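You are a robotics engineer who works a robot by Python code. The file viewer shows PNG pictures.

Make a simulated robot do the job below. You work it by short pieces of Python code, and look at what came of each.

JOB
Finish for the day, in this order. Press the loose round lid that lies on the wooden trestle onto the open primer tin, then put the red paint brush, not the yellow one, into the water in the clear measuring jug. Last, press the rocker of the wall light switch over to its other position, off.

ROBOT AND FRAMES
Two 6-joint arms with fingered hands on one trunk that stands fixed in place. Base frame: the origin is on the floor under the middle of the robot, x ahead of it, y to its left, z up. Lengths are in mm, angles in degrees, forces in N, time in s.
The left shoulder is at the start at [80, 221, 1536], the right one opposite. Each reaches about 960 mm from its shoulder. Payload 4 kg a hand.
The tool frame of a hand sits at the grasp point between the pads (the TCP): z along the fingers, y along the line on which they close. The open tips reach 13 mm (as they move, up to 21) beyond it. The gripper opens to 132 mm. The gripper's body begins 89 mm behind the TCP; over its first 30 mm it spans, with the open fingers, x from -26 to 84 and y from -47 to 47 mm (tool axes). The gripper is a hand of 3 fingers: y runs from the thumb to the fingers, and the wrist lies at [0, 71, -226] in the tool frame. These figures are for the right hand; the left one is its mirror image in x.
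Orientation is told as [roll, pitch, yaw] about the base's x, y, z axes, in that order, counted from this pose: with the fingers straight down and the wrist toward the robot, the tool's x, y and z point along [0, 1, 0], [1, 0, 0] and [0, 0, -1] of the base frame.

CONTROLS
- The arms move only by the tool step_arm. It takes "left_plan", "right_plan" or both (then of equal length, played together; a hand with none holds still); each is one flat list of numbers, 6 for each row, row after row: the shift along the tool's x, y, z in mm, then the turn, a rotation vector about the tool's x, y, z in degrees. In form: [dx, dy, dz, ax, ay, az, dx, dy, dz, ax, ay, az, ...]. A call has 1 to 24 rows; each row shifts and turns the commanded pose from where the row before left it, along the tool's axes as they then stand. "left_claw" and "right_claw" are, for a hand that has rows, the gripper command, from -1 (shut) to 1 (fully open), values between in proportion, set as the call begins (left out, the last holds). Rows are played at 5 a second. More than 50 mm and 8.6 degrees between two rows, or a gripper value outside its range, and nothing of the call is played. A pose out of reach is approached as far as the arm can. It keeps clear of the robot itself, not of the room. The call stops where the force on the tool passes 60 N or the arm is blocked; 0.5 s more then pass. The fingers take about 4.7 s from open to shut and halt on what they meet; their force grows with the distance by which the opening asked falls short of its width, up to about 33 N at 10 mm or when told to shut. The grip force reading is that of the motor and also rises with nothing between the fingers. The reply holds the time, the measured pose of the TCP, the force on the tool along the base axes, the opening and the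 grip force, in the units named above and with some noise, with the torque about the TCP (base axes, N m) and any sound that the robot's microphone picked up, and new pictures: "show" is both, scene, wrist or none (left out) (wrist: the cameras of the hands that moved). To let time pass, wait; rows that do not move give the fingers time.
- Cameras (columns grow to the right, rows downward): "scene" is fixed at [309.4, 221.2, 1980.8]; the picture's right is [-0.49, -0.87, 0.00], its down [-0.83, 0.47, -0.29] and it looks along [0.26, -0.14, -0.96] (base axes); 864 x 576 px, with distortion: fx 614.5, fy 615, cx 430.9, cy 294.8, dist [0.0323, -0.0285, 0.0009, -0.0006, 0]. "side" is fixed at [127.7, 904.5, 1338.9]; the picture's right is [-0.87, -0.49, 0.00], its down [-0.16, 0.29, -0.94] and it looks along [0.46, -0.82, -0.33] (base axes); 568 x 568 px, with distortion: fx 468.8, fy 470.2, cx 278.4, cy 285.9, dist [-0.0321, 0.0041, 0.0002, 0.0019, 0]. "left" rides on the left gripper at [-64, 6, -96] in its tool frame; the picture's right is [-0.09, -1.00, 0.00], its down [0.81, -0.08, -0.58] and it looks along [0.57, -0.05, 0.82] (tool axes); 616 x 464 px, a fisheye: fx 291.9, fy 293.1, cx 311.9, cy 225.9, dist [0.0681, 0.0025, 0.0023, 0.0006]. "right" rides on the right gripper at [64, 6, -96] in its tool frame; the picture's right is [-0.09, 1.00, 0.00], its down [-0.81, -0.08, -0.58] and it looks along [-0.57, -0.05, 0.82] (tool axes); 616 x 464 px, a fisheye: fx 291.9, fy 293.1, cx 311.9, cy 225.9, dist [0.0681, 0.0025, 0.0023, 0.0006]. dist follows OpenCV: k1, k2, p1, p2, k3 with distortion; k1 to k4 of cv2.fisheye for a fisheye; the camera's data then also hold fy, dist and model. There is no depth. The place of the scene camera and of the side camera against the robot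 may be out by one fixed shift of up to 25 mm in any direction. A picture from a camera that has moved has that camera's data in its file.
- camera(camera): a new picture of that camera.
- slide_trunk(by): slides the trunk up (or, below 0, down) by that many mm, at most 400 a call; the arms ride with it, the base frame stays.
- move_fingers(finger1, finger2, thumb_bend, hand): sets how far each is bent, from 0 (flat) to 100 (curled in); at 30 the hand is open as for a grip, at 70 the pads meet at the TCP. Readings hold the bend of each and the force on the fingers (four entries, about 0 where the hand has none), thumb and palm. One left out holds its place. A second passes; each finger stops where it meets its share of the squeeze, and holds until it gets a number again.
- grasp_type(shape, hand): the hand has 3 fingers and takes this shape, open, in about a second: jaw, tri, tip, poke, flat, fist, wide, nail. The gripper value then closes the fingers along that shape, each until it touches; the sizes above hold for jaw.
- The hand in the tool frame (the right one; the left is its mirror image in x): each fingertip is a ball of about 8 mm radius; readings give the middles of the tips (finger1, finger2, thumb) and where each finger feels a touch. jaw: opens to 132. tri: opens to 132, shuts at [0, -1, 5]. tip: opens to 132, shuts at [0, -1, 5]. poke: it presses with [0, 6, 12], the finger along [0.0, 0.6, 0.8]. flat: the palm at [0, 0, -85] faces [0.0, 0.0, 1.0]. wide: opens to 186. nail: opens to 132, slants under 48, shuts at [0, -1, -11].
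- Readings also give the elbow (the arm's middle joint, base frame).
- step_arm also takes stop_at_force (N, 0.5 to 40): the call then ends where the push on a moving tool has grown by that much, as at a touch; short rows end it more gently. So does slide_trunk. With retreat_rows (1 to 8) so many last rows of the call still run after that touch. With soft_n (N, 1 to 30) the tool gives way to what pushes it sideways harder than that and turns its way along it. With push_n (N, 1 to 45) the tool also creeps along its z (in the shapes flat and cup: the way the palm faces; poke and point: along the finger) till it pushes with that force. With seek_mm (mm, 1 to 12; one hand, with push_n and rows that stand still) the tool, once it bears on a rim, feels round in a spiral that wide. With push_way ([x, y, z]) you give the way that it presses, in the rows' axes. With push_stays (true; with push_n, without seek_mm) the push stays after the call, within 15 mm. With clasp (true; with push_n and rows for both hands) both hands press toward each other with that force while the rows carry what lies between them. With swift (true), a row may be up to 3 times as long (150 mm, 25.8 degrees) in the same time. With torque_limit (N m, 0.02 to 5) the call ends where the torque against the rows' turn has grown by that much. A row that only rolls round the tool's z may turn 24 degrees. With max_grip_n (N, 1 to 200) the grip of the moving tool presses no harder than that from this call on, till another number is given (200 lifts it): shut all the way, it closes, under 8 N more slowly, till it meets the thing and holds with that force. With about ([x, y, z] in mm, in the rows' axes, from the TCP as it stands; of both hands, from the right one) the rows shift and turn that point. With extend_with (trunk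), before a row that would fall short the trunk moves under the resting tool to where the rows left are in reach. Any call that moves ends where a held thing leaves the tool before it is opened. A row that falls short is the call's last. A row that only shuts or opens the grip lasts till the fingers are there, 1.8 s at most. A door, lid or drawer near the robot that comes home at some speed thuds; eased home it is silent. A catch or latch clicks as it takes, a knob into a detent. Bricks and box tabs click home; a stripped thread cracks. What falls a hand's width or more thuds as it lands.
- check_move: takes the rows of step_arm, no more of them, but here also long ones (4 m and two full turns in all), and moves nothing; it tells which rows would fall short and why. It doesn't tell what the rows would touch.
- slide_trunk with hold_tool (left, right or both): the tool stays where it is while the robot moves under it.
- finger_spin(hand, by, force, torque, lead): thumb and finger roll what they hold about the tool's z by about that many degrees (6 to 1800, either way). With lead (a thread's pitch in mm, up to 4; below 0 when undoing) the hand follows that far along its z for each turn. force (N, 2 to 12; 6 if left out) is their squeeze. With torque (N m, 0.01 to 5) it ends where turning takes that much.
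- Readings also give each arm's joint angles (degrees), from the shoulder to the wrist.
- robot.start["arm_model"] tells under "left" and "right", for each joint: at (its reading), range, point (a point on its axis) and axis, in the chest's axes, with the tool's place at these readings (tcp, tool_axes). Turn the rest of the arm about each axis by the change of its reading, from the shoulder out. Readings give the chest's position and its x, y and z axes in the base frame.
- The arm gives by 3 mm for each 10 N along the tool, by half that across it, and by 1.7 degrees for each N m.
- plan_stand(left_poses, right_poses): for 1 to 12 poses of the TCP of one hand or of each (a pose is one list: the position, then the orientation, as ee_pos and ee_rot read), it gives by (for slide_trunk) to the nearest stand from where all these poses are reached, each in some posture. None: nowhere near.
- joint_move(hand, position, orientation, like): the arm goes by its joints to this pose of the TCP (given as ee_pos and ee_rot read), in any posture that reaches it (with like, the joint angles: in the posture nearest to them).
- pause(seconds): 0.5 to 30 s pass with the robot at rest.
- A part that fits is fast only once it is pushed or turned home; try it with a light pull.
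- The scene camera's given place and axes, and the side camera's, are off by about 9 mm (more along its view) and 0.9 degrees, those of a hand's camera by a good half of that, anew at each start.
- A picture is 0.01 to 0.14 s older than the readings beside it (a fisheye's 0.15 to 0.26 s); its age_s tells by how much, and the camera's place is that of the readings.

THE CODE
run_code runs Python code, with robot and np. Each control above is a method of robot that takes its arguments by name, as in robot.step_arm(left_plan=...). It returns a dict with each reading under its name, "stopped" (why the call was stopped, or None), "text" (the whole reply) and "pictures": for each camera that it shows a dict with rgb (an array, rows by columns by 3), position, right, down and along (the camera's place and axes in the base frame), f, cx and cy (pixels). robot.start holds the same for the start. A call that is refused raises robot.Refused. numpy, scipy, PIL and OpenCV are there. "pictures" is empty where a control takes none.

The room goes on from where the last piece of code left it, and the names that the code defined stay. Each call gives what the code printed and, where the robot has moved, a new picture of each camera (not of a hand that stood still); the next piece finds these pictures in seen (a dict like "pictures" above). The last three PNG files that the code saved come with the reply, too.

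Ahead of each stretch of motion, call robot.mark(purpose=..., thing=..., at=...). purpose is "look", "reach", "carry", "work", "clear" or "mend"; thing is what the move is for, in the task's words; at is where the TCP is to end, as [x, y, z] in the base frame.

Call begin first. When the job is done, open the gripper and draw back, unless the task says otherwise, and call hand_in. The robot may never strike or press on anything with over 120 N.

Request:
begin()

```text
The code runs in /workdir/runs/start0.
t: 0.0
left_ee_pos: [364.4, 221.0, 801.7]
left_ee_rot: [0.0, 0.2, 0.1]
left_contact_force: [0.5, 0.1, -0.1]
left_ft_torque: [0.0, 0.0, -0.04]
left_finger_gap: 132.4
left_finger_force: 0.0
left_shape: jaw
left_bend: [30.0, 30.0, 30.0]
left_finger forces: [0.0, 0.0, 0.1, 0.0, 0.2, 0.0]
left_fingertips: [[-11.4, 73.6, 4.4], [11.7, 73.7, 4.6], [0.2, -75.8, 3.6]]
left_joint angles: [0.0, -0.4, 0.0, 74.0, 0.0, -113.6, 0.0]
left_elbow: [118.0, 220.7, 1159.6]
right_ee_pos: [362.4, -221.2, 802.5]
right_ee_rot: [0.0, 0.1, 0.0]
right_contact_force: [-0.1, -0.2, -0.2]
right_ft_torque: [-0.01, 0.01, 0.01]
right_finger_gap: 131.8
right_finger_force: 0.1
right_shape: jaw
right_bend: [30.0, 30.0, 30.0]
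right_finger forces: [0.1, 0.0, 0.0, 0.1, 0.1, 0.0]
right_fingertips: [[11.4, 74.1, 6.3], [-11.4, 73.4, 4.7], [-0.4, -74.7, 3.3]]
right_joint angles: [0.0, -0.4, 0.0, 74.2, 0.0, -113.7, 0.0]
right_elbow: [112.6, -220.7, 1160.3]
trunk travel left (down, up): [-788.0, 52.0]
chest position: [2.6, 1.2, 1536.2]
chest axes: [[1.0, 0.0, -0.0016], [0.0, 1.0, 0.0], [0.0016, 0.0, 1.0]]
at 0 s; pictures: scene, right, left, side
```

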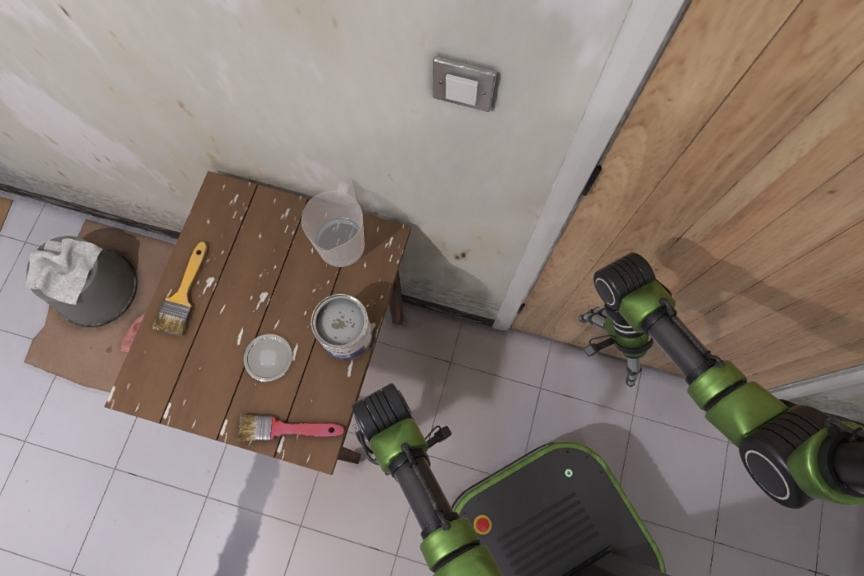

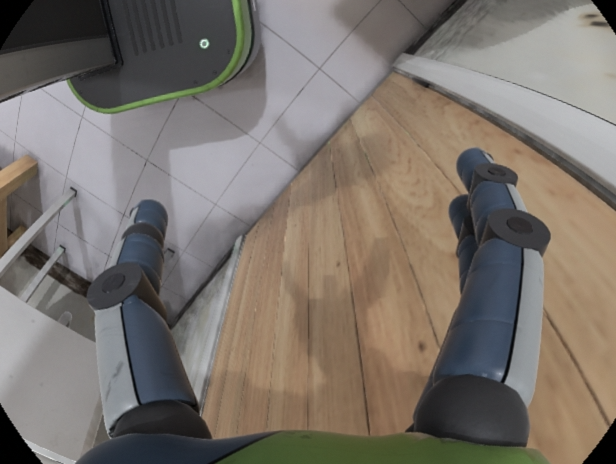

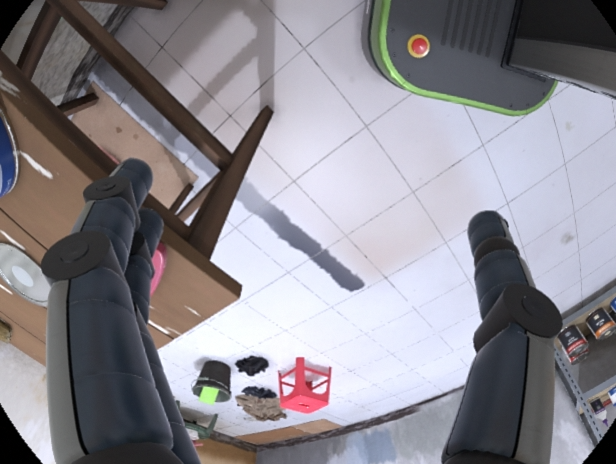

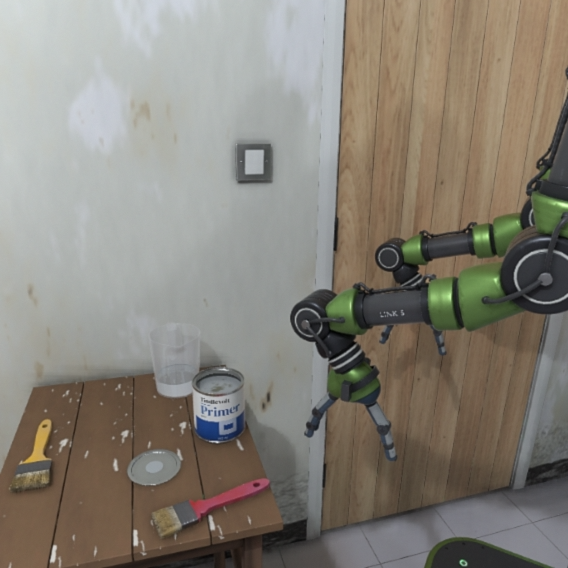

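```python
import cv2, json
from PIL import Image
S=robot.start
print(S.keys())
for k,p in S['pictures'].items():
    print(k,{a:(b if a!='rgb' else b.shape) for a,b in p.items()})
print(json.dumps(S['arm_model'],default=str))
def crop(p,x0,y0,x1,y1,s,name,grid=True):
    rgb=p['rgb'] if isinstance(p,dict) else p
    im=cv2.resize(np.ascontiguousarray(rgb[y0:y1,x0:x1]),None,fx=s,fy=s,interpolation=cv2.INTER_CUBIC)
    if grid:
        st=10 if s>=6 else 20
        for x in range((x0//st+1)*st,x1,st):
            X=int((x-x0+.5)*s); cv2.line(im,(X,0),(X,8),(255,255,0),1); cv2.putText(im,str(x),(X-12,20),0,.35,(255,255,0),1)
        for y in range((y0//st+1)*st,y1,st):
            Y=int((y-y0+.5)*s); cv2.line(im,(0,Y),(8,Y),(255,255,0),1); cv2.putText(im,str(y),(10,Y+4),0,.35,(255,255,0),1)
    Image.fromarray(im).save(name)
P0=S['pictures']
crop(P0['scene'],220,170,420,460,4,'a.png')
crop(P0['side'],100,310,300,560,5,'b.png')
crop(P0['scene'],410,35,520,130,8,'c.png')
```

```text
dict_keys(['stopped', 'text', 't', 'left_ee_pos', 'left_ee_rot', 'left_contact_force', 'left_ft_torque', 'left_finger_gap', 'left_finger_force', 'left_shape', 'left_bend', 'left_finger forces', 'left_fingertips', 'left_joint angles', 'left_elbow', 'right_ee_pos', 'right_ee_rot', 'right_contact_force', 'right_ft_torque', 'right_finger_gap', 'right_finger_force', 'right_shape', 'right_bend', 'right_finger forces', 'right_fingertips', 'right_joint angles', 'right_elbow', 'trunk travel left (down, up)', 'chest position', 'chest axes', 'pictures', 'arm_model'])
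scene {'position': array([ 309.4,  221.2, 1980.8]), 'right': array([-0.4889, -0.8723,  0.    ]), 'down': array([-0.8338,  0.4673, -0.2939]), 'along': array([ 0.2563, -0.1437, -0.9558]), 'f': 614.5, 'cx': 430.9, 'cy': 294.8, 'fy': 615.0, 'dist': array([ 0.0323, -0.0285,  0.0009, -0.0006,  0.    ]), 'model': 'radial', 'age_s': 0.02, 'rgb': (576, 864, 3)}
right {'position': array([ 368.8, -157. ,  898.4]), 'right': array([ 0.9958, -0.0915, -0.0016]), 'down': array([-0.0738, -0.8146,  0.5754]), 'along': array([-0.0538, -0.5728, -0.8179]), 'f': 291.9, 'cx': 311.9, 'cy': 225.9, 'fy': 293.1, 'dist': array([0.0681, 0.0025, 0.0023, 0.0006]), 'model': 'fisheye', 'age_s': 0.161, 'rgb': (464, 616, 3)}
left {'position': array([370.4, 156.6, 898.2]), 'right': array([-0.9957, -0.0923,  0.0015]), 'down': array([-0.0747,  0.8149,  0.5747]), 'along': array([-0.0542,  0.5722, -0.8184]), 'f': 291.9, 'cx': 311.9, 'cy': 225.9, 'fy': 293.1, 'dist': array([0.0681, 0.0025, 0.0023, 0.0006]), 'model': 'fisheye', 'age_s': 0.161, 'rgb': (464, 616, 3)}
side {'position': array([ 127.7,  904.5, 1338.9]), 'right': array([-0.8737, -0.4865,  0.    ]), 'down': array([-0.1603,  0.2879, -0.9441]), 'along': array([ 0.4593, -0.8249, -0.3296]), 'f': 468.8, 'cx': 278.4, 'cy': 285.9, 'fy': 470.2, 'dist': array([-0.0321,  0.0041,  0.0002,  0.0019,  0.    ]), 'model': 'radial', 'age_s': 0.028, 'rgb': (568, 568, 3)}
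{"left": {"at": [0.0, -0.38, 0.0, 74.03, 0.0, -113.62, 0.0], "range": [[-107.0, 107.0], [-66.0, 124.0], [0.0, 0.0], [2.0, 147.0], [-164.0, 164.0], [-115.0, 115.0], [-172.0, 172.0]], "point": [[77.3, 220.8, 103.9], [77.5, 220.8, 0.3], [76.9, 220.8, -112.2], [113.6, 220.8, -374.9], [208.0, 220.8, -442.0], [431.3, 220.8, -507.0], [386.4, 220.8, -560.8]], "axis": [[-0.0016, 0.0, 1.0], [0.0, -1.0, 0.0], [0.0, 0.0, 0.0], [0.0, -1.0, 0.0], [-0.96, 0.0, 0.2798], [0.0, -1.0, -0.0001], [0.6411, -0.0001, 0.7675]], "slides": [false, false, false, false, false, false, false], "tcp": [361.1, 220.8, -732.8], "tool_axes": [[0.0, 1.0, 0.0001], [1.0, 0.0, 0.0022], [0.0022, 0.0001, -1.0]]}, "right": {"at": [0.0, -0.45, 0.0, 74.17, 0.0, -113.69, 0.0], "range": [[-107.0, 107.0], [-66.0, 124.0], [0.0, 0.0], [2.0, 147.0], [-164.0, 164.0], [-115.0, 115.0], [-172.0, 172.0]], "point": [[77.3, -220.8, 103.9], [77.5, -220.8, 0.3], [76.8, -220.8, -112.2], [113.1, -220.8, -375.0], [207.6, -220.8, -441.9], [431.0, -220.9, -506.7], [386.1, -220.9, -560.5]], "axis": [[0.0016, 0.0, -1.0], [0.0, -1.0, 0.0], [0.0, 0.0, 0.0], [0.0, -1.0, 0.0], [0.9604, 0.0, -0.2787], [0.0, -1.0, 0.0], [-0.6411, 0.0, -0.7675]], "slides": [false, false, false, false, false, false, false], "tcp": [360.8, -220.9, -732.5], "tool_axes": [[0.0001, 1.0, -0.0001], [1.0, -0.0001, 0.0022], [0.0022, -0.0001, -1.0]]}}
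at 0 s; pictures: a.png, b.png, c.png
```

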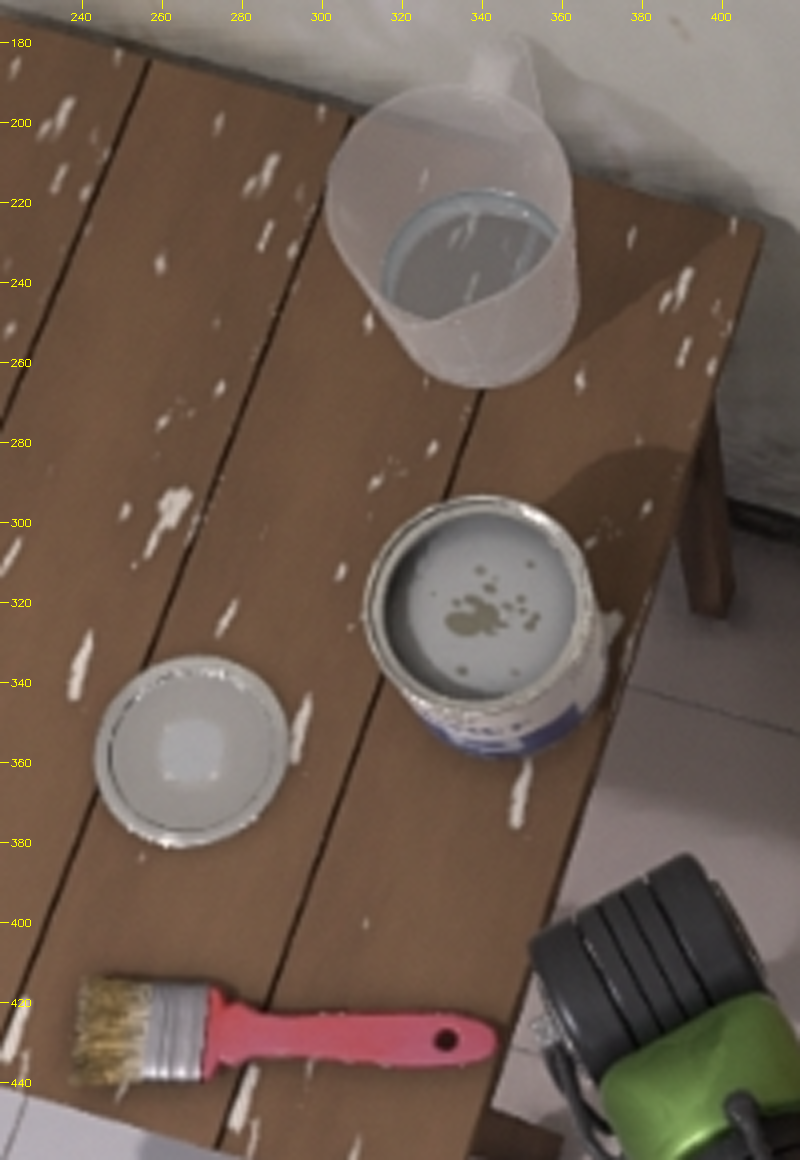

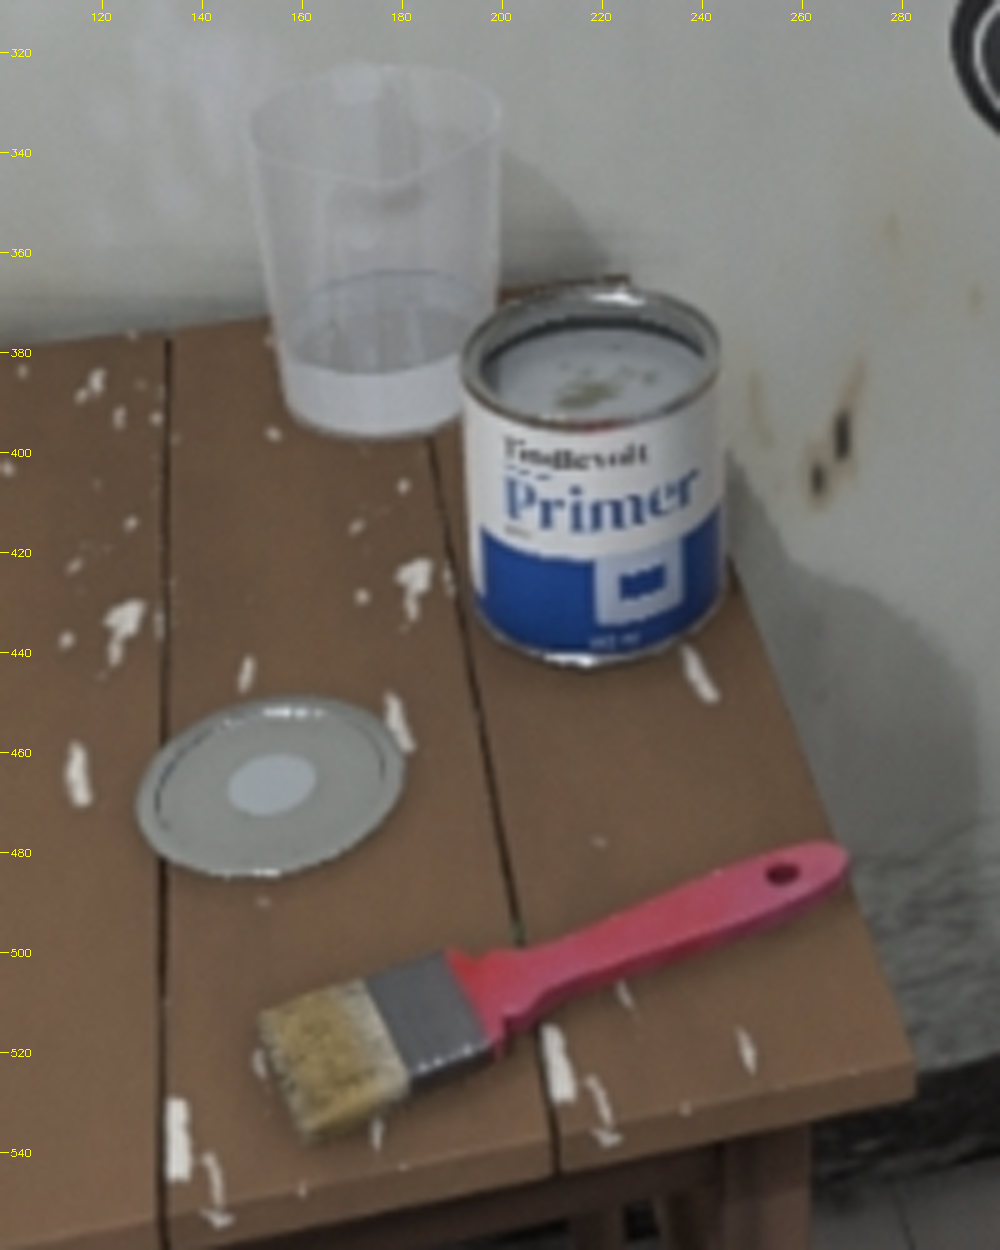

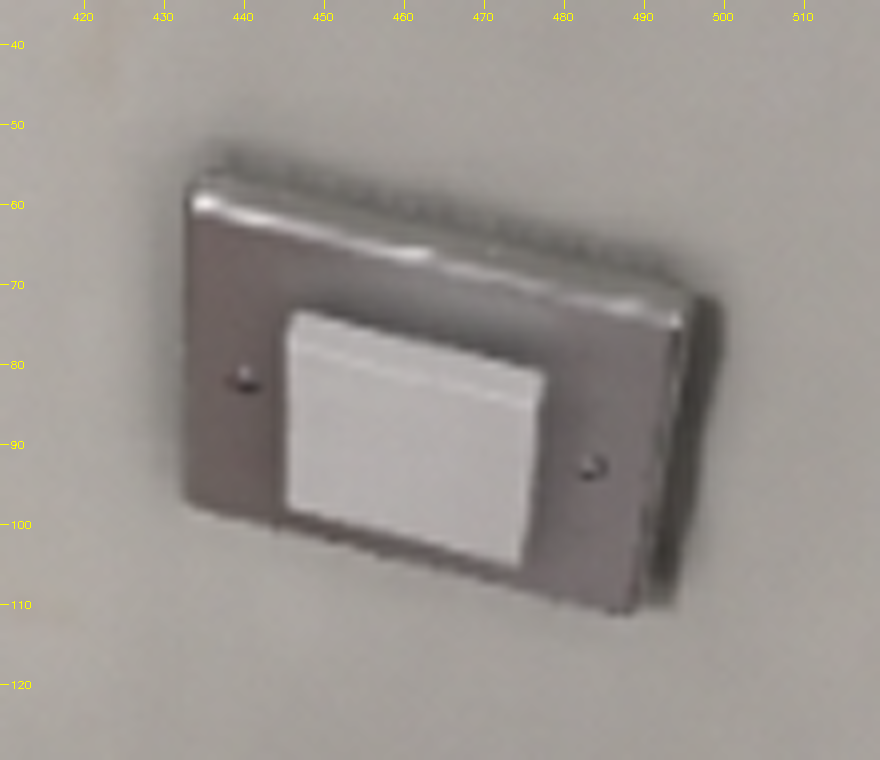

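```python
from scipy.spatial.transform import Rotation as Rot
from scipy.optimize import least_squares
np.set_printoptions(precision=2,suppress=True,linewidth=150)
def Kof(p): return np.array([[p['f'],0,p['cx']],[0,p['fy'],p['cy']],[0,0,1.]])
def Rof(p):
    M=np.array([p['right'],p['down'],p['along']],float).T
    u,s,v=np.linalg.svd(M); return u@v
def ray(p,uv):
    uv=np.array(uv,float).reshape(-1,1,2)
    if p['model']=='fisheye': n=cv2.fisheye.undistortPoints(uv,Kof(p),np.array(p['dist'],float))
    else: n=cv2.undistortPoints(uv,Kof(p),np.array(p['dist'],float))
    n=n.reshape(-1,2); d=np.c_[n,np.ones(len(n))]@Rof(p).T
    d/=np.linalg.norm(d,axis=1)[:,None]
    return d if len(d)>1 else d[0]
def proj(p,X):
    X=np.array(X,float).reshape(-1,3); c=(X-p['position'])@Rof(p)
    if p['model']=='fisheye':
        r=np.hypot(c[:,0],c[:,1]); th=np.arctan2(r,c[:,2]); k=p['dist']
        td=th*(1+k[0]*th**2+k[1]*th**4+k[2]*th**6+k[3]*th**8)
        uv=np.c_[p['f']*td*c[:,0]/np.maximum(r,1e-9)+p['cx'],p['fy']*td*c[:,1]/np.maximum(r,1e-9)+p['cy']]
    else:
        uv=cv2.projectPoints(c.reshape(-1,1,3),np.zeros(3),np.zeros(3),Kof(p),np.array(p['dist'],float))[0].reshape(-1,2)
    return uv if len(uv)>1 else uv[0]
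def tri(obs):
    A=np.zeros((3,3));b=np.zeros(3);L=[]
    for p,uv in obs:
        d=ray(p,uv);M=np.eye(3)-np.outer(d,d);A+=M;b+=M@p['position'];L.append((M,p['position']))
    X=np.linalg.solve(A,b)
    return X,[round(float(np.linalg.norm(M@(X-o))),1) for M,o in L]
def onz(p,uv,z):
    d=ray(p,uv).reshape(-1,3); o=p['position']; X=o+d*((z-o[2])/d[:,2])[:,None]
    return X if len(X)>1 else X[0]
sc,sd=P0['scene'],P0['side']
def A_(x,y): return (220+x/4-.5,170+y/4-.5)
def B_(x,y): return (100+x/5-.5,310+y/5-.5)
pairs={'lid':(A_(192,751),B_(272,785)),'hole':(A_(446,1040),B_(782,874)),'tintop':(A_(479,604),B_(591,356)),
'corner_far':(A_(765,228),B_(627,276)),'dot':(A_(366,923),B_(600,842)),'dot2':(A_(142,857),B_(263,902)),
'blob':(A_(228,617),B_(247,672)),'blob2':(A_(81,667),B_(78,775)),'blob3':(A_(520,795),B_(700,675)),
'ferr1':(A_(210,987),B_(445,953)),'ferr2':(A_(204,1078),B_(492,1043)),'crack':(A_(150,62),B_(168,340)),'spout':(A_(420,321),B_(380,183)),'b4':(A_(160,263),B_(131,522))}
for k,(a,b) in pairs.items(): print(k,*tri([(sc,a),(sd,b)]))
crop(sd,220,130,290,200,10,'a.png')
crop(P0['left'],0,0,308,400,3,'b.png')
crop(sd,280,230,470,480,4,'c.png')
```

```text
lid [689.83 390.69 725.24] [4.2, 4.2]
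hole [492.92 341.33 732.13] [4.8, 4.8]
tintop [653.55 226.16 836.87] [4.0, 4.0]
corner_far [804.71  -7.82 721.11] [2.8, 2.8]
dot [566.13 351.42 722.39] [5.0, 5.0]
dot2 [652.76 435.94 722.7 ] [4.6, 4.6]
blob [746.22 344.61 724.18] [3.9, 3.9]
blob2 [759.41 422.51 723.94] [3.8, 3.8]
blob3 [586.2  253.94 722.91] [4.8, 4.8]
ferr1 [573.28 431.3  733.63] [5.2, 5.2]
ferr2 [535.36 453.02 732.1 ] [4.6, 4.6]
crack [977.62 219.78 771.73] [56.3, 56.3]
spout [789.91 189.25 865.31] [0.7, 0.7]
b4 [925.58 277.22 706.69] [34.3, 34.3]
at 0 s; pictures: a.png, b.png, c.png
```

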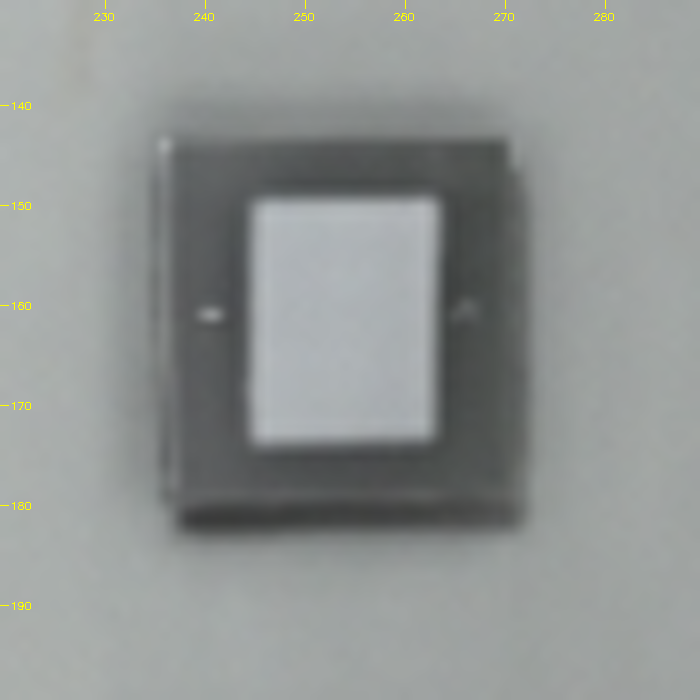

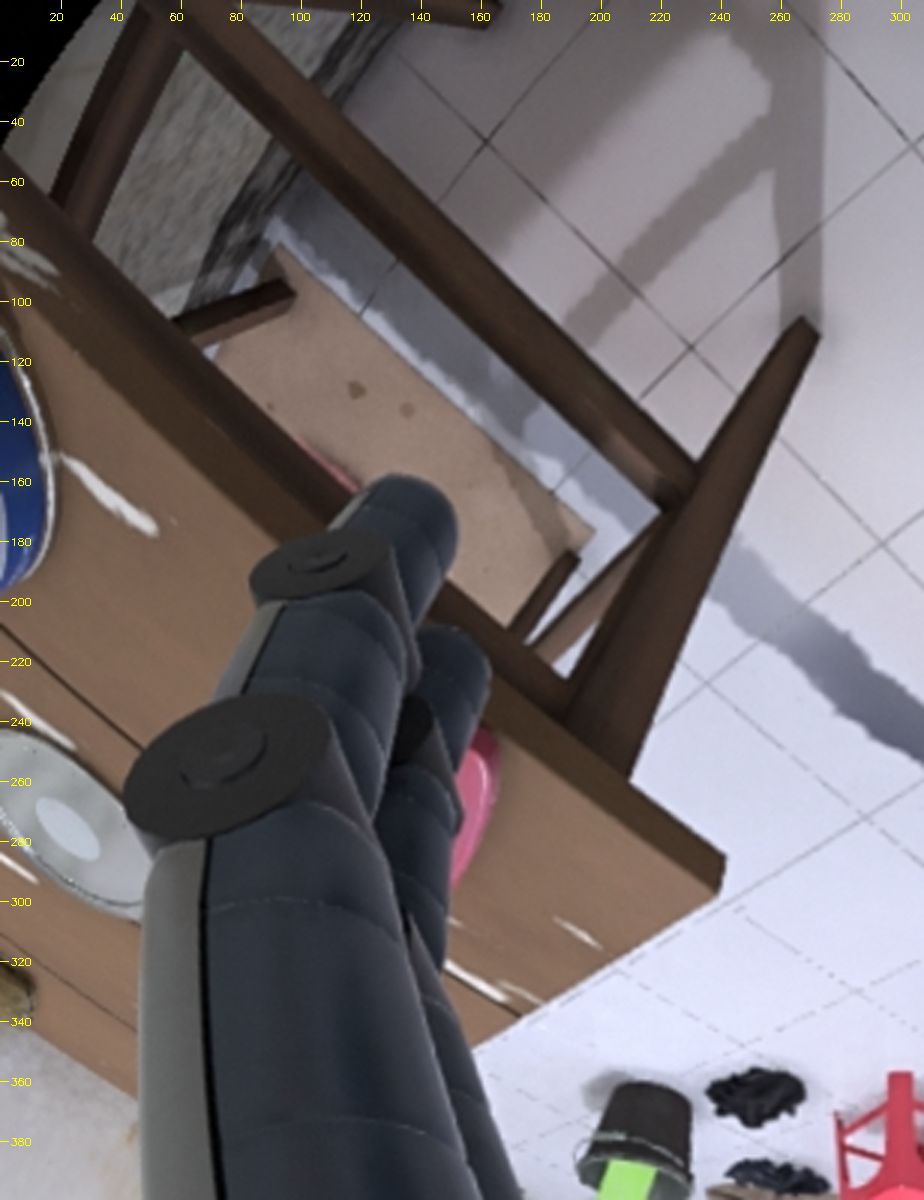

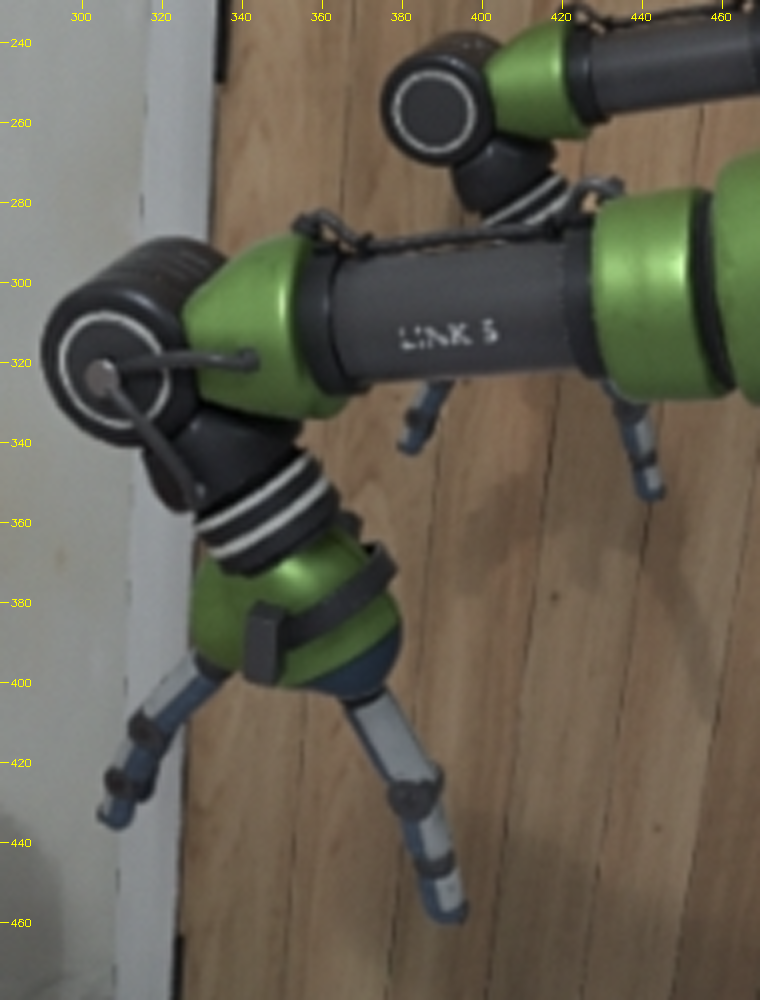

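```python
R0=np.array([[0,1,0],[1,0,0],[0,0,-1.]]).T
def Rrpy(r): return Rot.from_euler('xyz',r,degrees=True).as_matrix()@R0
def rpy(R): return Rot.from_matrix(R@R0.T).as_euler('xyz',degrees=True)
AM=S['arm_model']
def fk(q,hand='left',chest=None,full=False):
    m=AM[hand]; R=np.eye(3); t=np.zeros(3); pts=[]
    for i in range(7):
        a=np.array(m['axis'][i],float); p=np.array(m['point'][i],float)
        pts.append(R@p+t)
        if np.linalg.norm(a)<.5: continue
        Ri=Rot.from_rotvec(a/np.linalg.norm(a)*np.radians(q[i]-m['at'][i])).as_matrix()
        t=t+R@(p-Ri@p); R=R@Ri
    P=R@np.array(m['tcp'])+t; RR=R@np.array(m['tool_axes']).T
    C=np.array(S['chest axes']).T; c=np.array(S['chest position'],float)
    if chest is not None: c=np.array([c[0],c[1],chest])
    if full: return C@P+c,C@RR,np.array(pts)@C.T+c
    return C@P+c,C@RR
idx=[0,1,3,4,5,6]
def ik(P,R,q0,hand='left',chest=None):
    rg=np.array(AM[hand]['range'])[idx]
    def f(x):
        q=np.zeros(7);q[idx]=x;p,r=fk(q,hand,chest)
        return np.r_[p-P,Rot.from_matrix(r@R.T).as_rotvec()*300]
    x0=np.clip(np.array(q0,float)[idx],rg[:,0]+.01,rg[:,1]-.01)
    s=least_squares(f,x0,bounds=(rg[:,0],rg[:,1]))
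    q=np.zeros(7);q[idx]=s.x
    return q,np.linalg.norm(s.fun)
print(fk(S['left_joint angles']))
def C_(x,y): return (410+x/8-.5,35+y/8-.5)
def D_(x,y): return (220+x/10-.5,130+y/10-.5)
sw={'scrL':(C_(245,378),D_(210,316)),'scrR':(C_(592,466),D_(466,313)),'rTL':(C_(287,343),D_(251,199)),'rTR':(C_(541,410),D_(441,198)),'rBL':(C_(287,505),D_(251,445)),'rBR':(C_(520,567),D_(436,441)),
 'pTL':(C_(189,200),D_(158,142)),'pTR':(C_(684,327),D_(510,139)),'pBL':(C_(186,502),D_(165,503)),'pBR':(C_(636,615),D_(508,496))}
for k,(a,b) in sw.items(): print(k,*tri([(sc,a),(sd,b)]))
for h in ['left','right']:
    T=np.array(S[h+'_fingertips'])@Rrpy(S[h+'_ee_rot']).T+S[h+'_ee_pos']
    print(h,T,'side',(proj(sd,T)+.5-[280,230])*4,'scene',proj(sc,T),'own',proj(P0[h],T),sep='\n')
for n,uv in dict(c1=(208,171),c2=(411,227),c3=(333,474),c4=(104,406),brist=(239,427),end=(344,430),yb=(168,330),ye=(203,243),jugb=(340,242)).items(): print(n,onz(sc,uv,723))
print(onz(sc,A_(450,200),865))
crop(sc,560,240,700,400,6,'a.png')
crop(sc,235,325,300,390,14,'b.png')
crop(sd,120,440,190,495,14,'c.png')
```

```text
(array([362.16, 222.  , 802.57]), array([[ 0.,  1.,  0.],
       [ 1., -0.,  0.],
       [ 0.,  0., -1.]]))
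scrL [ 765.07  -50.87 1252.76] [2.1, 2.1]
scrR [ 720.66  -94.54 1252.09] [2.4, 2.4]
rTL [ 751.39  -50.03 1279.65] [1.3, 1.3]
rTR [ 718.85  -80.76 1279.38] [2.1, 2.1]
rBL [ 757.34  -55.6  1222.71] [2.1, 2.1]
rBR [ 724.97  -85.75 1222.73] [3.1, 3.1]
pTL [ 774.45  -44.85 1292.49] [2.0, 2.0]
pTR [ 713.43 -103.81 1292.04] [2.2, 2.2]
pBL [ 775.06  -44.78 1209.17] [1.9, 1.9]
pBR [ 714.98 -104.55 1208.11] [2.4, 2.4]
left
[[438.   209.73 797.04]
 [438.06 232.83 796.84]
 [288.59 221.07 798.36]]
side
[[135.83 774.88]
 [114.73 801.28]
 [435.34 886.04]]
scene
[[402.96 419.13]
 [392.19 425.22]
 [436.49 495.02]]
own
[[138.57 178.06]
 [149.45 223.31]
 [475.69 228.67]]
right
[[ 436.49 -209.8   796.07]
 [ 435.79 -232.6   797.67]
 [ 287.69 -221.6   799.33]]
side
[[407.2  441.02]
 [418.75 426.05]
 [642.49 479.12]]
scene
[[588.32 315.32]
 [598.29 310.01]
 [636.96 377.19]]
own
[[484.17 176.04]
 [473.81 222.99]
 [148.64 229.44]]
c1 [1150.79  329.8   723.  ]
c2 [805.3   -6.23 723.  ]
c3 [420.51 378.58 723.  ]
c4 [764.54 720.2  723.  ]
brist [593.37 501.81 723.  ]
end [485.09 321.97 723.  ]
yb [848.69 549.52 723.  ]
ye [994.08 409.09 723.  ]
jugb [850.2  147.01 723.  ]
[839.37 147.62 865.  ]
at 0 s; pictures: a.png, b.png, c.png
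```

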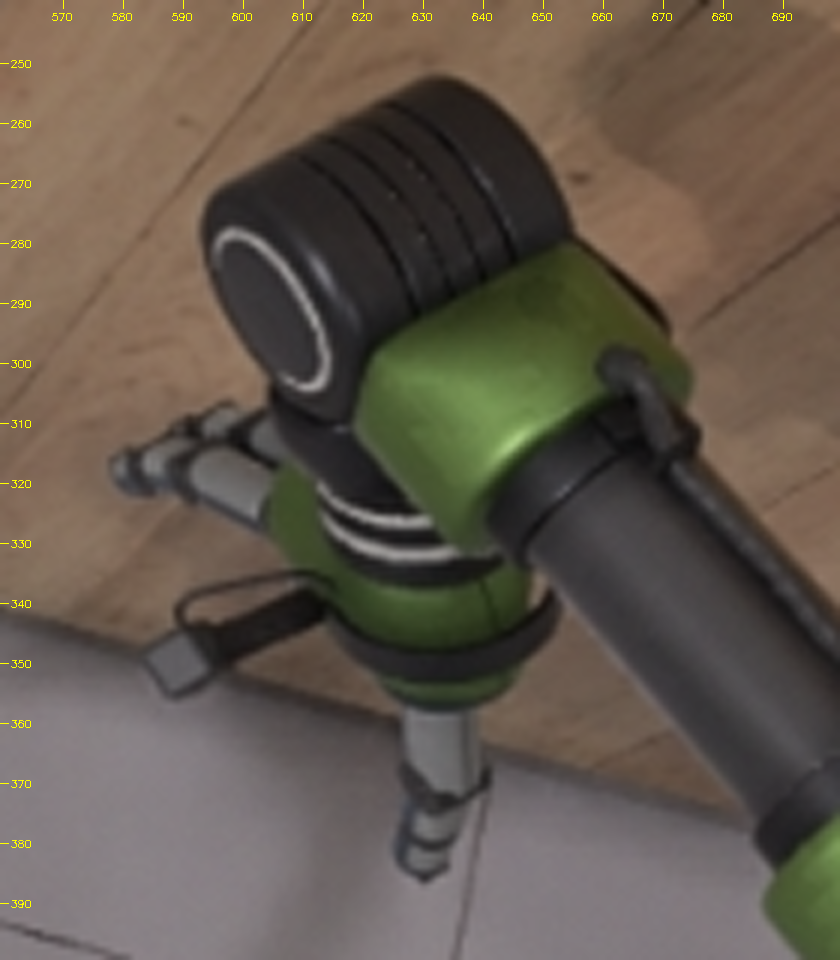

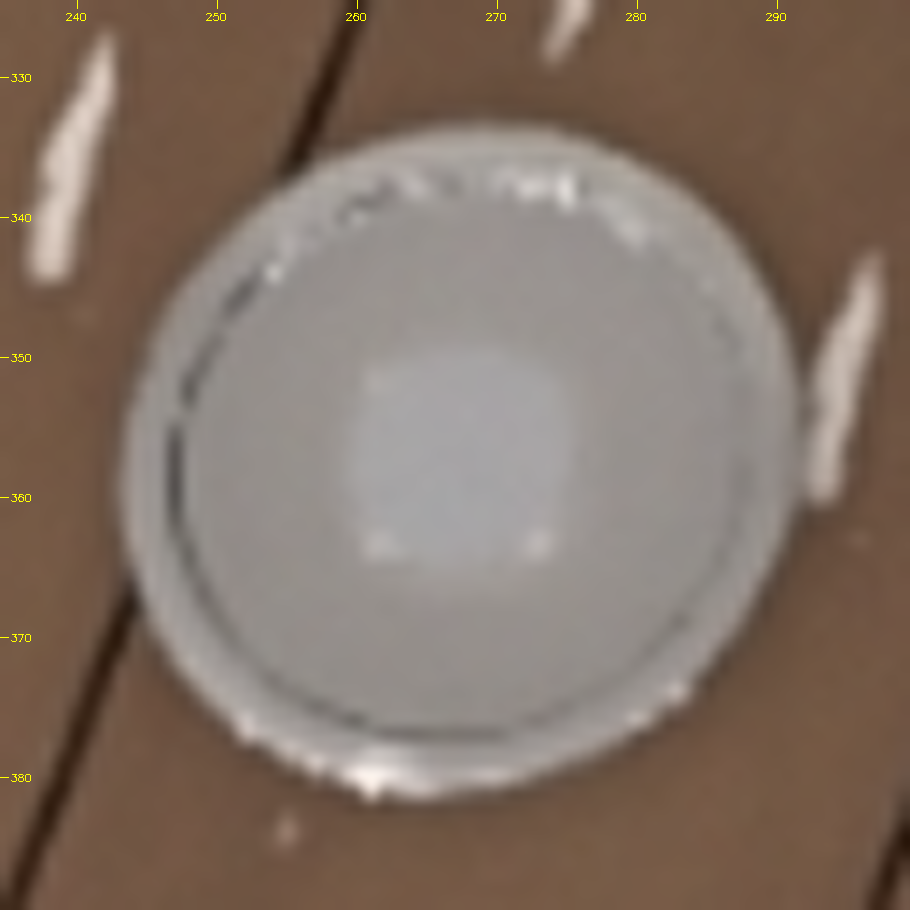

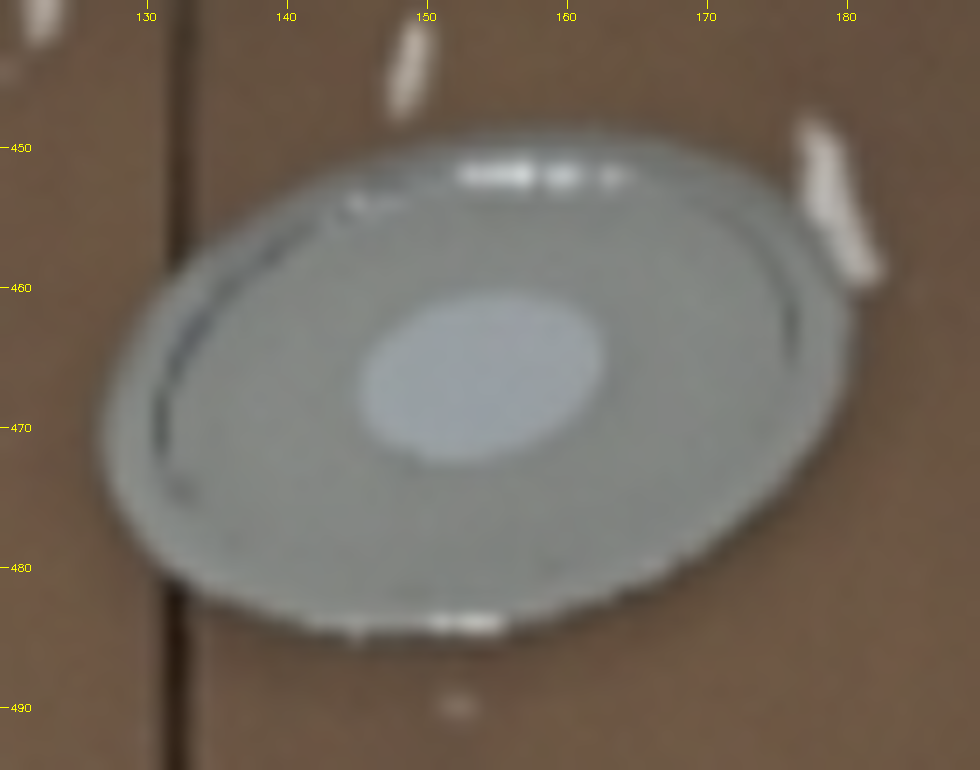

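```python
print([onz(sc,uv,z) for uv in [(460,500),(560,445)] for z in (200,350)])
q0=np.array(S['left_joint angles'])
for ch in [1350,1280,1220]:
  for name,P in [('lid',[685,390,735]),('lidhi',[685,390,880]),('tin',[650,226,850])]:
    for sgn in (-1,1):
      q=q0.copy()
      for yaw in range(0,181,30):
        q,e=ik(np.array(P,float),Rrpy([0,0,sgn*yaw]),q,chest=ch)
        if e<1: print(ch,name,sgn*yaw,q.round(0))
```

```text
[array([235.33, 171.12, 200.  ]), array([241.57, 175.34, 350.  ]), array([ 224.5 , -147.51,  200.  ]), array([ 231.65, -116.45,  350.  ])]
1350 lidhi -30 [  11.   64.    0.   12.  -26. -107.  -42.]
at 0 s; pictures: none, as the robot has not moved
```

```python
AM['left']['range'][3][0]=16.0
for ch in [1350,1280,1220]:
  for name,P in [('lid',[685,390,735]),('lidhi',[685,390,880]),('tin',[650,226,850])]:
    for sgn in (-1,1):
      q=q0.copy()
      for yaw in range(0,181,30):
        q[3]=max(q[3],50)
        q,e=ik(np.array(P,float),Rrpy([0,0,sgn*yaw]),q,chest=ch)
        if e<1: print(ch,name,sgn*yaw,q.round(0))
```

```text
1350 lid -120 [  11.   37.    0.   41.  -37.  -55. -115.]
1350 lid -150 [  14.   31.    0.   50.  -15.  -44. -156.]
1350 lid 150 [ 21.  37.   0.  41.  37. -55. 114.]
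1350 lid 180 [ 17.  31.   0.  50.  16. -44. 155.]
1350 lidhi -60 [   9.   48.    0.   44.  -39. -105.  -75.]
1350 lidhi -90 [   9.   40.    0.   60.  -39.  -92. -103.]
1350 lidhi -120 [  11.   33.    0.   71.  -30.  -77. -131.]
1350 lidhi -150 [  14.   30.    0.   76.  -11.  -68. -163.]
1350 lidhi 90 [  22.   49.    0.   43.   38. -105.   74.]
1350 lidhi 120 [ 22.  40.   0.  59.  40. -92. 102.]
1350 lidhi 150 [ 21.  34.   0.  70.  30. -78. 130.]
1350 lidhi 180 [ 17.  30.   0.  76.  12. -68. 162.]
1350 tin -90 [  -7.   32.    0.   68.  -41. -102.  -92.]
1350 tin -120 [  -6.   26.    0.   78.  -36.  -86. -117.]
1350 tin -150 [  -4.   21.    0.   85.  -22.  -73. -146.]
1350 tin 90 [   7.   32.    0.   68.   41. -103.   91.]
1350 tin 120 [  7.  26.   0.  78.  36. -87. 117.]
1350 tin 150 [  4.  21.   0.  85.  22. -73. 146.]
1280 lid -90 [  9.  41.   0.  45. -40. -81. -95.]
1280 lid -120 [  11.   33.    0.   59.  -32.  -67. -124.]
1280 lid -150 [  14.   29.    0.   65.  -12.  -56. -160.]
1280 lid 120 [ 22.  41.   0.  45.  40. -82.  94.]
1280 lid 150 [ 21.  33.   0.  59.  32. -67. 123.]
1280 lid 180 [ 17.  29.   0.  65.  13. -57. 159.]
1280 lidhi -60 [   9.   49.    0.   55.  -41. -113.  -83.]
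1280 lidhi -90 [   9.   42.    0.   68.  -40.  -99. -110.]
1280 lidhi -120 [  11.   36.    0.   78.  -29.  -86. -136.]
1280 lidhi -150 [  14.   33.    0.   83.  -11.  -78. -165.]
1280 lidhi 90 [  22.   49.    0.   54.   41. -114.   82.]
1280 lidhi 120 [  22.   42.    0.   68.   40. -100.  109.]
1280 lidhi 150 [ 21.  36.   0.  78.  30. -87. 135.]
1280 lidhi 180 [ 17.  33.   0.  83.  11. -78. 164.]
1280 tin -90 [  -7.   34.    0.   77.  -43. -110.  -99.]
1280 tin -120 [  -6.   28.    0.   86.  -36.  -95. -123.]
1280 tin -150 [  -4.   24.    0.   93.  -21.  -83. -150.]
1280 tin 90 [   7.   34.    0.   77.   43. -110.   98.]
1280 tin 120 [  7.  28.   0.  86.  36. -95. 123.]
1280 tin 150 [  4.  24.   0.  93.  21. -83. 150.]
1220 lid -60 [   9.   49.    0.   40.  -38. -103.  -74.]
1220 lid -90 [   9.   40.    0.   57.  -39.  -90. -102.]
1220 lid -120 [  11.   33.    0.   69.  -30.  -75. -130.]
1220 lid -150 [  14.   30.    0.   75.  -11.  -66. -163.]
1220 lid 90 [  22.   49.    0.   40.   38. -103.   73.]
1220 lid 120 [ 22.  40.   0.  57.  40. -90. 101.]
1220 lid 150 [ 21.  33.   0.  68.  31. -76. 129.]
1220 lid 180 [ 17.  30.   0.  74.  12. -66. 161.]
1220 lidhi -90 [   9.   45.    0.   73.  -41. -105. -115.]
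1220 lidhi -120 [  11.   40.    0.   82.  -29.  -93. -140.]
1220 lidhi -150 [  14.   37.    0.   87.  -10.  -86. -167.]
1220 lidhi 120 [  22.   45.    0.   72.   41. -106.  114.]
1220 lidhi 150 [ 21.  40.   0.  82.  30. -93. 139.]
1220 lidhi 180 [ 17.  37.   0.  87.  11. -86. 166.]
1220 tin -120 [  -6.   32.    0.   91.  -37. -101. -128.]
1220 tin -150 [  -4.   28.    0.   98.  -21.  -91. -153.]
1220 tin 120 [   7.   32.    0.   91.   37. -102.  128.]
1220 tin 150 [  4.  28.   0.  98.  21. -91. 153.]
at 0 s; pictures: none, as the robot has not moved
```

```python
from scipy.interpolate import CubicSpline, PchipInterpolator
from scipy.spatial.transform import Slerp, RotationSpline
def Rz(a): return Rot.from_euler('z',a,degrees=True).as_matrix()
def Rt(ax,a): return Rot.from_euler(ax,a,degrees=True).as_matrix()
def path(way,step=35,astep=7,ease=True):
    Ps=np.array([w[0] for w in way],float); Rs=Rot.from_matrix([w[1] for w in way])
    seg=[max(np.linalg.norm(Ps[i+1]-Ps[i])/step,np.degrees((Rs[i].inv()*Rs[i+1]).magnitude())/astep,1e-3) for i in range(len(way)-1)]
    t=np.r_[0,np.cumsum(seg)]
    n=max(1,int(np.ceil(t[-1]*(1.2 if ease else 1))))
    w=np.ones(n)
    if ease and n>=4: w[0]=w[-1]=.45; w[1]=w[-2]=.85
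    u=np.cumsum(w)/w.sum()*t[-1]; u[-1]=t[-1]
    f=PchipInterpolator(t,Ps); g=Slerp(t,Rs)
    return [(f(x),g(x).as_matrix()) for x in u]
def rows_of(start,poses):
    P,R=start; out=[]
    for p,r in poses:
        out+=list(R.T@(p-P))+list(np.degrees(Rot.from_matrix(R.T@r).as_rotvec())); P,R=p,r
    return [float(x) for x in out]
last=S
def cur(): return np.array(last['left_ee_pos'],float),Rrpy(last['left_ee_rot'])
def sim(poses,q=None,chest=None,every=3):
    q=np.array(last['left_joint angles'] if q is None else q,float); chest=chest or last['chest position'][2]
    for i,(p,r) in enumerate(poses):
        q,e=ik(p,r,q,chest=chest)
        if e>1 or i%every==0 or i==len(poses)-1: print(i,p.round(0),q.round(0),'ERR %.0f'%e if e>1 else '')
    return q
Rl=Rrpy([0,0,-110])
pp=path([cur(),([450,290,860],Rrpy([0,0,-52])),([590,385,890],Rl)])
q=sim(pp)
ch=1300
print('lid');q=sim(path([([590,385,890],Rl),([685,390,735],Rl)]),q,ch)
print('tin');q=sim(path([([685,390,735],Rl),([650,226,900],Rl)]),q,ch)
Rb=Rrpy([0,0,-31])@Rt('y',25)
print('brush',Rb[:,2]);q=sim(path([([650,226,900],Rl),([490,330,830],Rb),([510,365,735],Rb)]),q,ch)
Rj=Rrpy([0,0,70])@Rt('y',25-78)
print('jug',Rj[:,2]);q=sim(path([([510,365,735],Rb),([510,365,800],Rb),([840,147,1060],Rj),([840,147,885],Rj)]),q,ch)
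```

```text
0 [368. 224. 806.] [  -0.    0.    0.   74.   -2. -114.   -3.] 
2 [384. 239. 821.] [  -0.    2.    0.   75.  -10. -115.  -15.] ERR 2
3 [394. 247. 829.] [   0.    2.    0.   75.  -14. -115.  -22.] ERR 2
6 [426. 272. 849.] [   1.    5.    0.   76.  -26. -112.  -43.] 
9 [462. 299. 864.] [   2.    7.    0.   76.  -35. -103.  -62.] 
12 [504. 328. 876.] [  5.  10.   0.  74. -39. -91. -80.] 
15 [551. 360. 886.] [  8.  15.   0.  70. -40. -77. -97.] 
18 [590. 385. 890.] [  11.   19.    0.   64.  -37.  -65. -110.] 
lid
0 [598. 385. 878.] [  11.   24.    0.   95.  -33.  -94. -131.] 
3 [646. 388. 799.] [  10.   28.    0.   75.  -34.  -81. -122.] 
6 [685. 390. 735.] [  10.   36.    0.   51.  -37.  -69. -112.] 
tin
0 [683. 380. 745.] [   9.   35.    0.   55.  -36.  -71. -113.] 
3 [670. 319. 807.] [   3.   31.    0.   72.  -36.  -85. -116.] 
6 [656. 254. 872.] [  -4.   31.    0.   83.  -38.  -98. -117.] 
8 [650. 226. 900.] [  -7.   32.    0.   86.  -40. -103. -118.] 
brush [ 0.22  0.36 -0.91]
0 [638. 229. 900.] [  -7.   30.    0.   89.  -41. -105. -116.] 
3 [576. 247. 896.] [  -7.   21.    0.  102.  -49. -113. -105.] 
4 [558. 254. 892.] [  -7.   18.    0.  105.  -51. -115. -101.] ERR 3
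5 [543. 262. 889.] [  -6.   15.    0.  108.  -52. -115.  -96.] ERR 13
6 [530. 269. 884.] [  -6.   12.    0.  109.  -53. -115.  -91.] ERR 23
7 [519. 278. 878.] [  -5.    9.    0.  111.  -53. -115.  -85.] ERR 31
8 [510. 286. 872.] [  -4.    7.    0.  111.  -53. -115.  -79.] ERR 39
9 [502. 294. 865.] [  -3.    5.    0.  112.  -53. -115.  -73.] ERR 46
10 [497. 303. 857.] [  -2.    4.    0.  111.  -52. -115.  -67.] ERR 52
11 [493. 312. 849.] [  -0.    3.    0.  110.  -51. -115.  -61.] ERR 57
12 [491. 321. 840.] [   1.    2.    0.  109.  -49. -115.  -54.] ERR 61
13 [490. 330. 830.] [   2.    2.    0.  107.  -48. -115.  -47.] ERR 64
14 [492. 340. 811.] [   3.    3.    0.  103.  -47. -115.  -45.] ERR 51
15 [499. 351. 780.] [   3.    5.    0.   97.  -46. -115.  -43.] ERR 32
16 [506. 360. 750.] [   3.    8.    0.   91.  -45. -115.  -40.] ERR 13
17 [510. 365. 735.] [   3.    9.    0.   88.  -44. -115.  -38.] ERR 2
jug [ 0.75 -0.27 -0.6 ]
0 [510. 365. 750.] [   4.    9.    0.   90.  -45. -115.  -40.] ERR 10
1 [510. 365. 778.] [   4.    8.    0.   94.  -46. -115.  -43.] ERR 24
2 [510. 365. 804.] [   5.    7.    0.   98.  -46. -115.  -46.] ERR 38
3 [513. 363. 824.] [   8.    7.    0.  101.  -42. -115.  -45.] ERR 60
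4 [521. 358. 844.] [  10.    8.    0.  102.  -37. -115.  -42.] ERR 82
5 [533. 350. 864.] [  11.    9.    0.  103.  -31. -115.  -37.] ERR 103
6 [548. 340. 883.] [  11.   10.    0.  102.  -24. -115.  -31.] ERR 122
7 [566. 328. 902.] [  11.   13.    0.  100.  -17. -115.  -24.] ERR 138
8 [587. 314. 920.] [  10.   16.    0.   97.   -9. -115.  -16.] ERR 148
9 [609. 300. 938.] [   9.   21.    0.   93.   -0. -115.   -6.] ERR 153
10 [633. 284. 955.] [   8.   26.    0.   87.    8. -115.    3.] ERR 151
11 [657. 268. 970.] [   8.   33.    0.   80.   16. -115.   11.] ERR 141
12 [682. 251. 985.] [   7.   40.    0.   73.   23. -115.   19.] ERR 125
13 [707. 235. 999.] [   7.   45.    0.   68.   30. -115.   26.] ERR 104
14 [ 732.  219. 1011.] [   6.   47.    0.   67.   35. -115.   32.] ERR 79
15 [ 755.  203. 1023.] [   6.   49.    0.   67.   40. -115.   38.] ERR 52
16 [ 776.  189. 1033.] [   6.   51.    0.   68.   44. -115.   43.] ERR 22
18 [ 811.  166. 1048.] [   6.   52.    0.   67.   50. -108.   50.] 
21 [ 839.  148. 1060.] [  5.  48.   0.  70.  56. -91.  58.] 
24 [ 840.  147. 1016.] [  5.  44.   0.  69.  58. -85.  54.] 
27 [840. 147. 904.] [  5.  41.   0.  56.  60. -77.  40.] 
28 [840. 147. 885.] [  5.  41.   0.  52.  61. -75.  37.]
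at 0 s; pictures: none, as the robot has not moved
```

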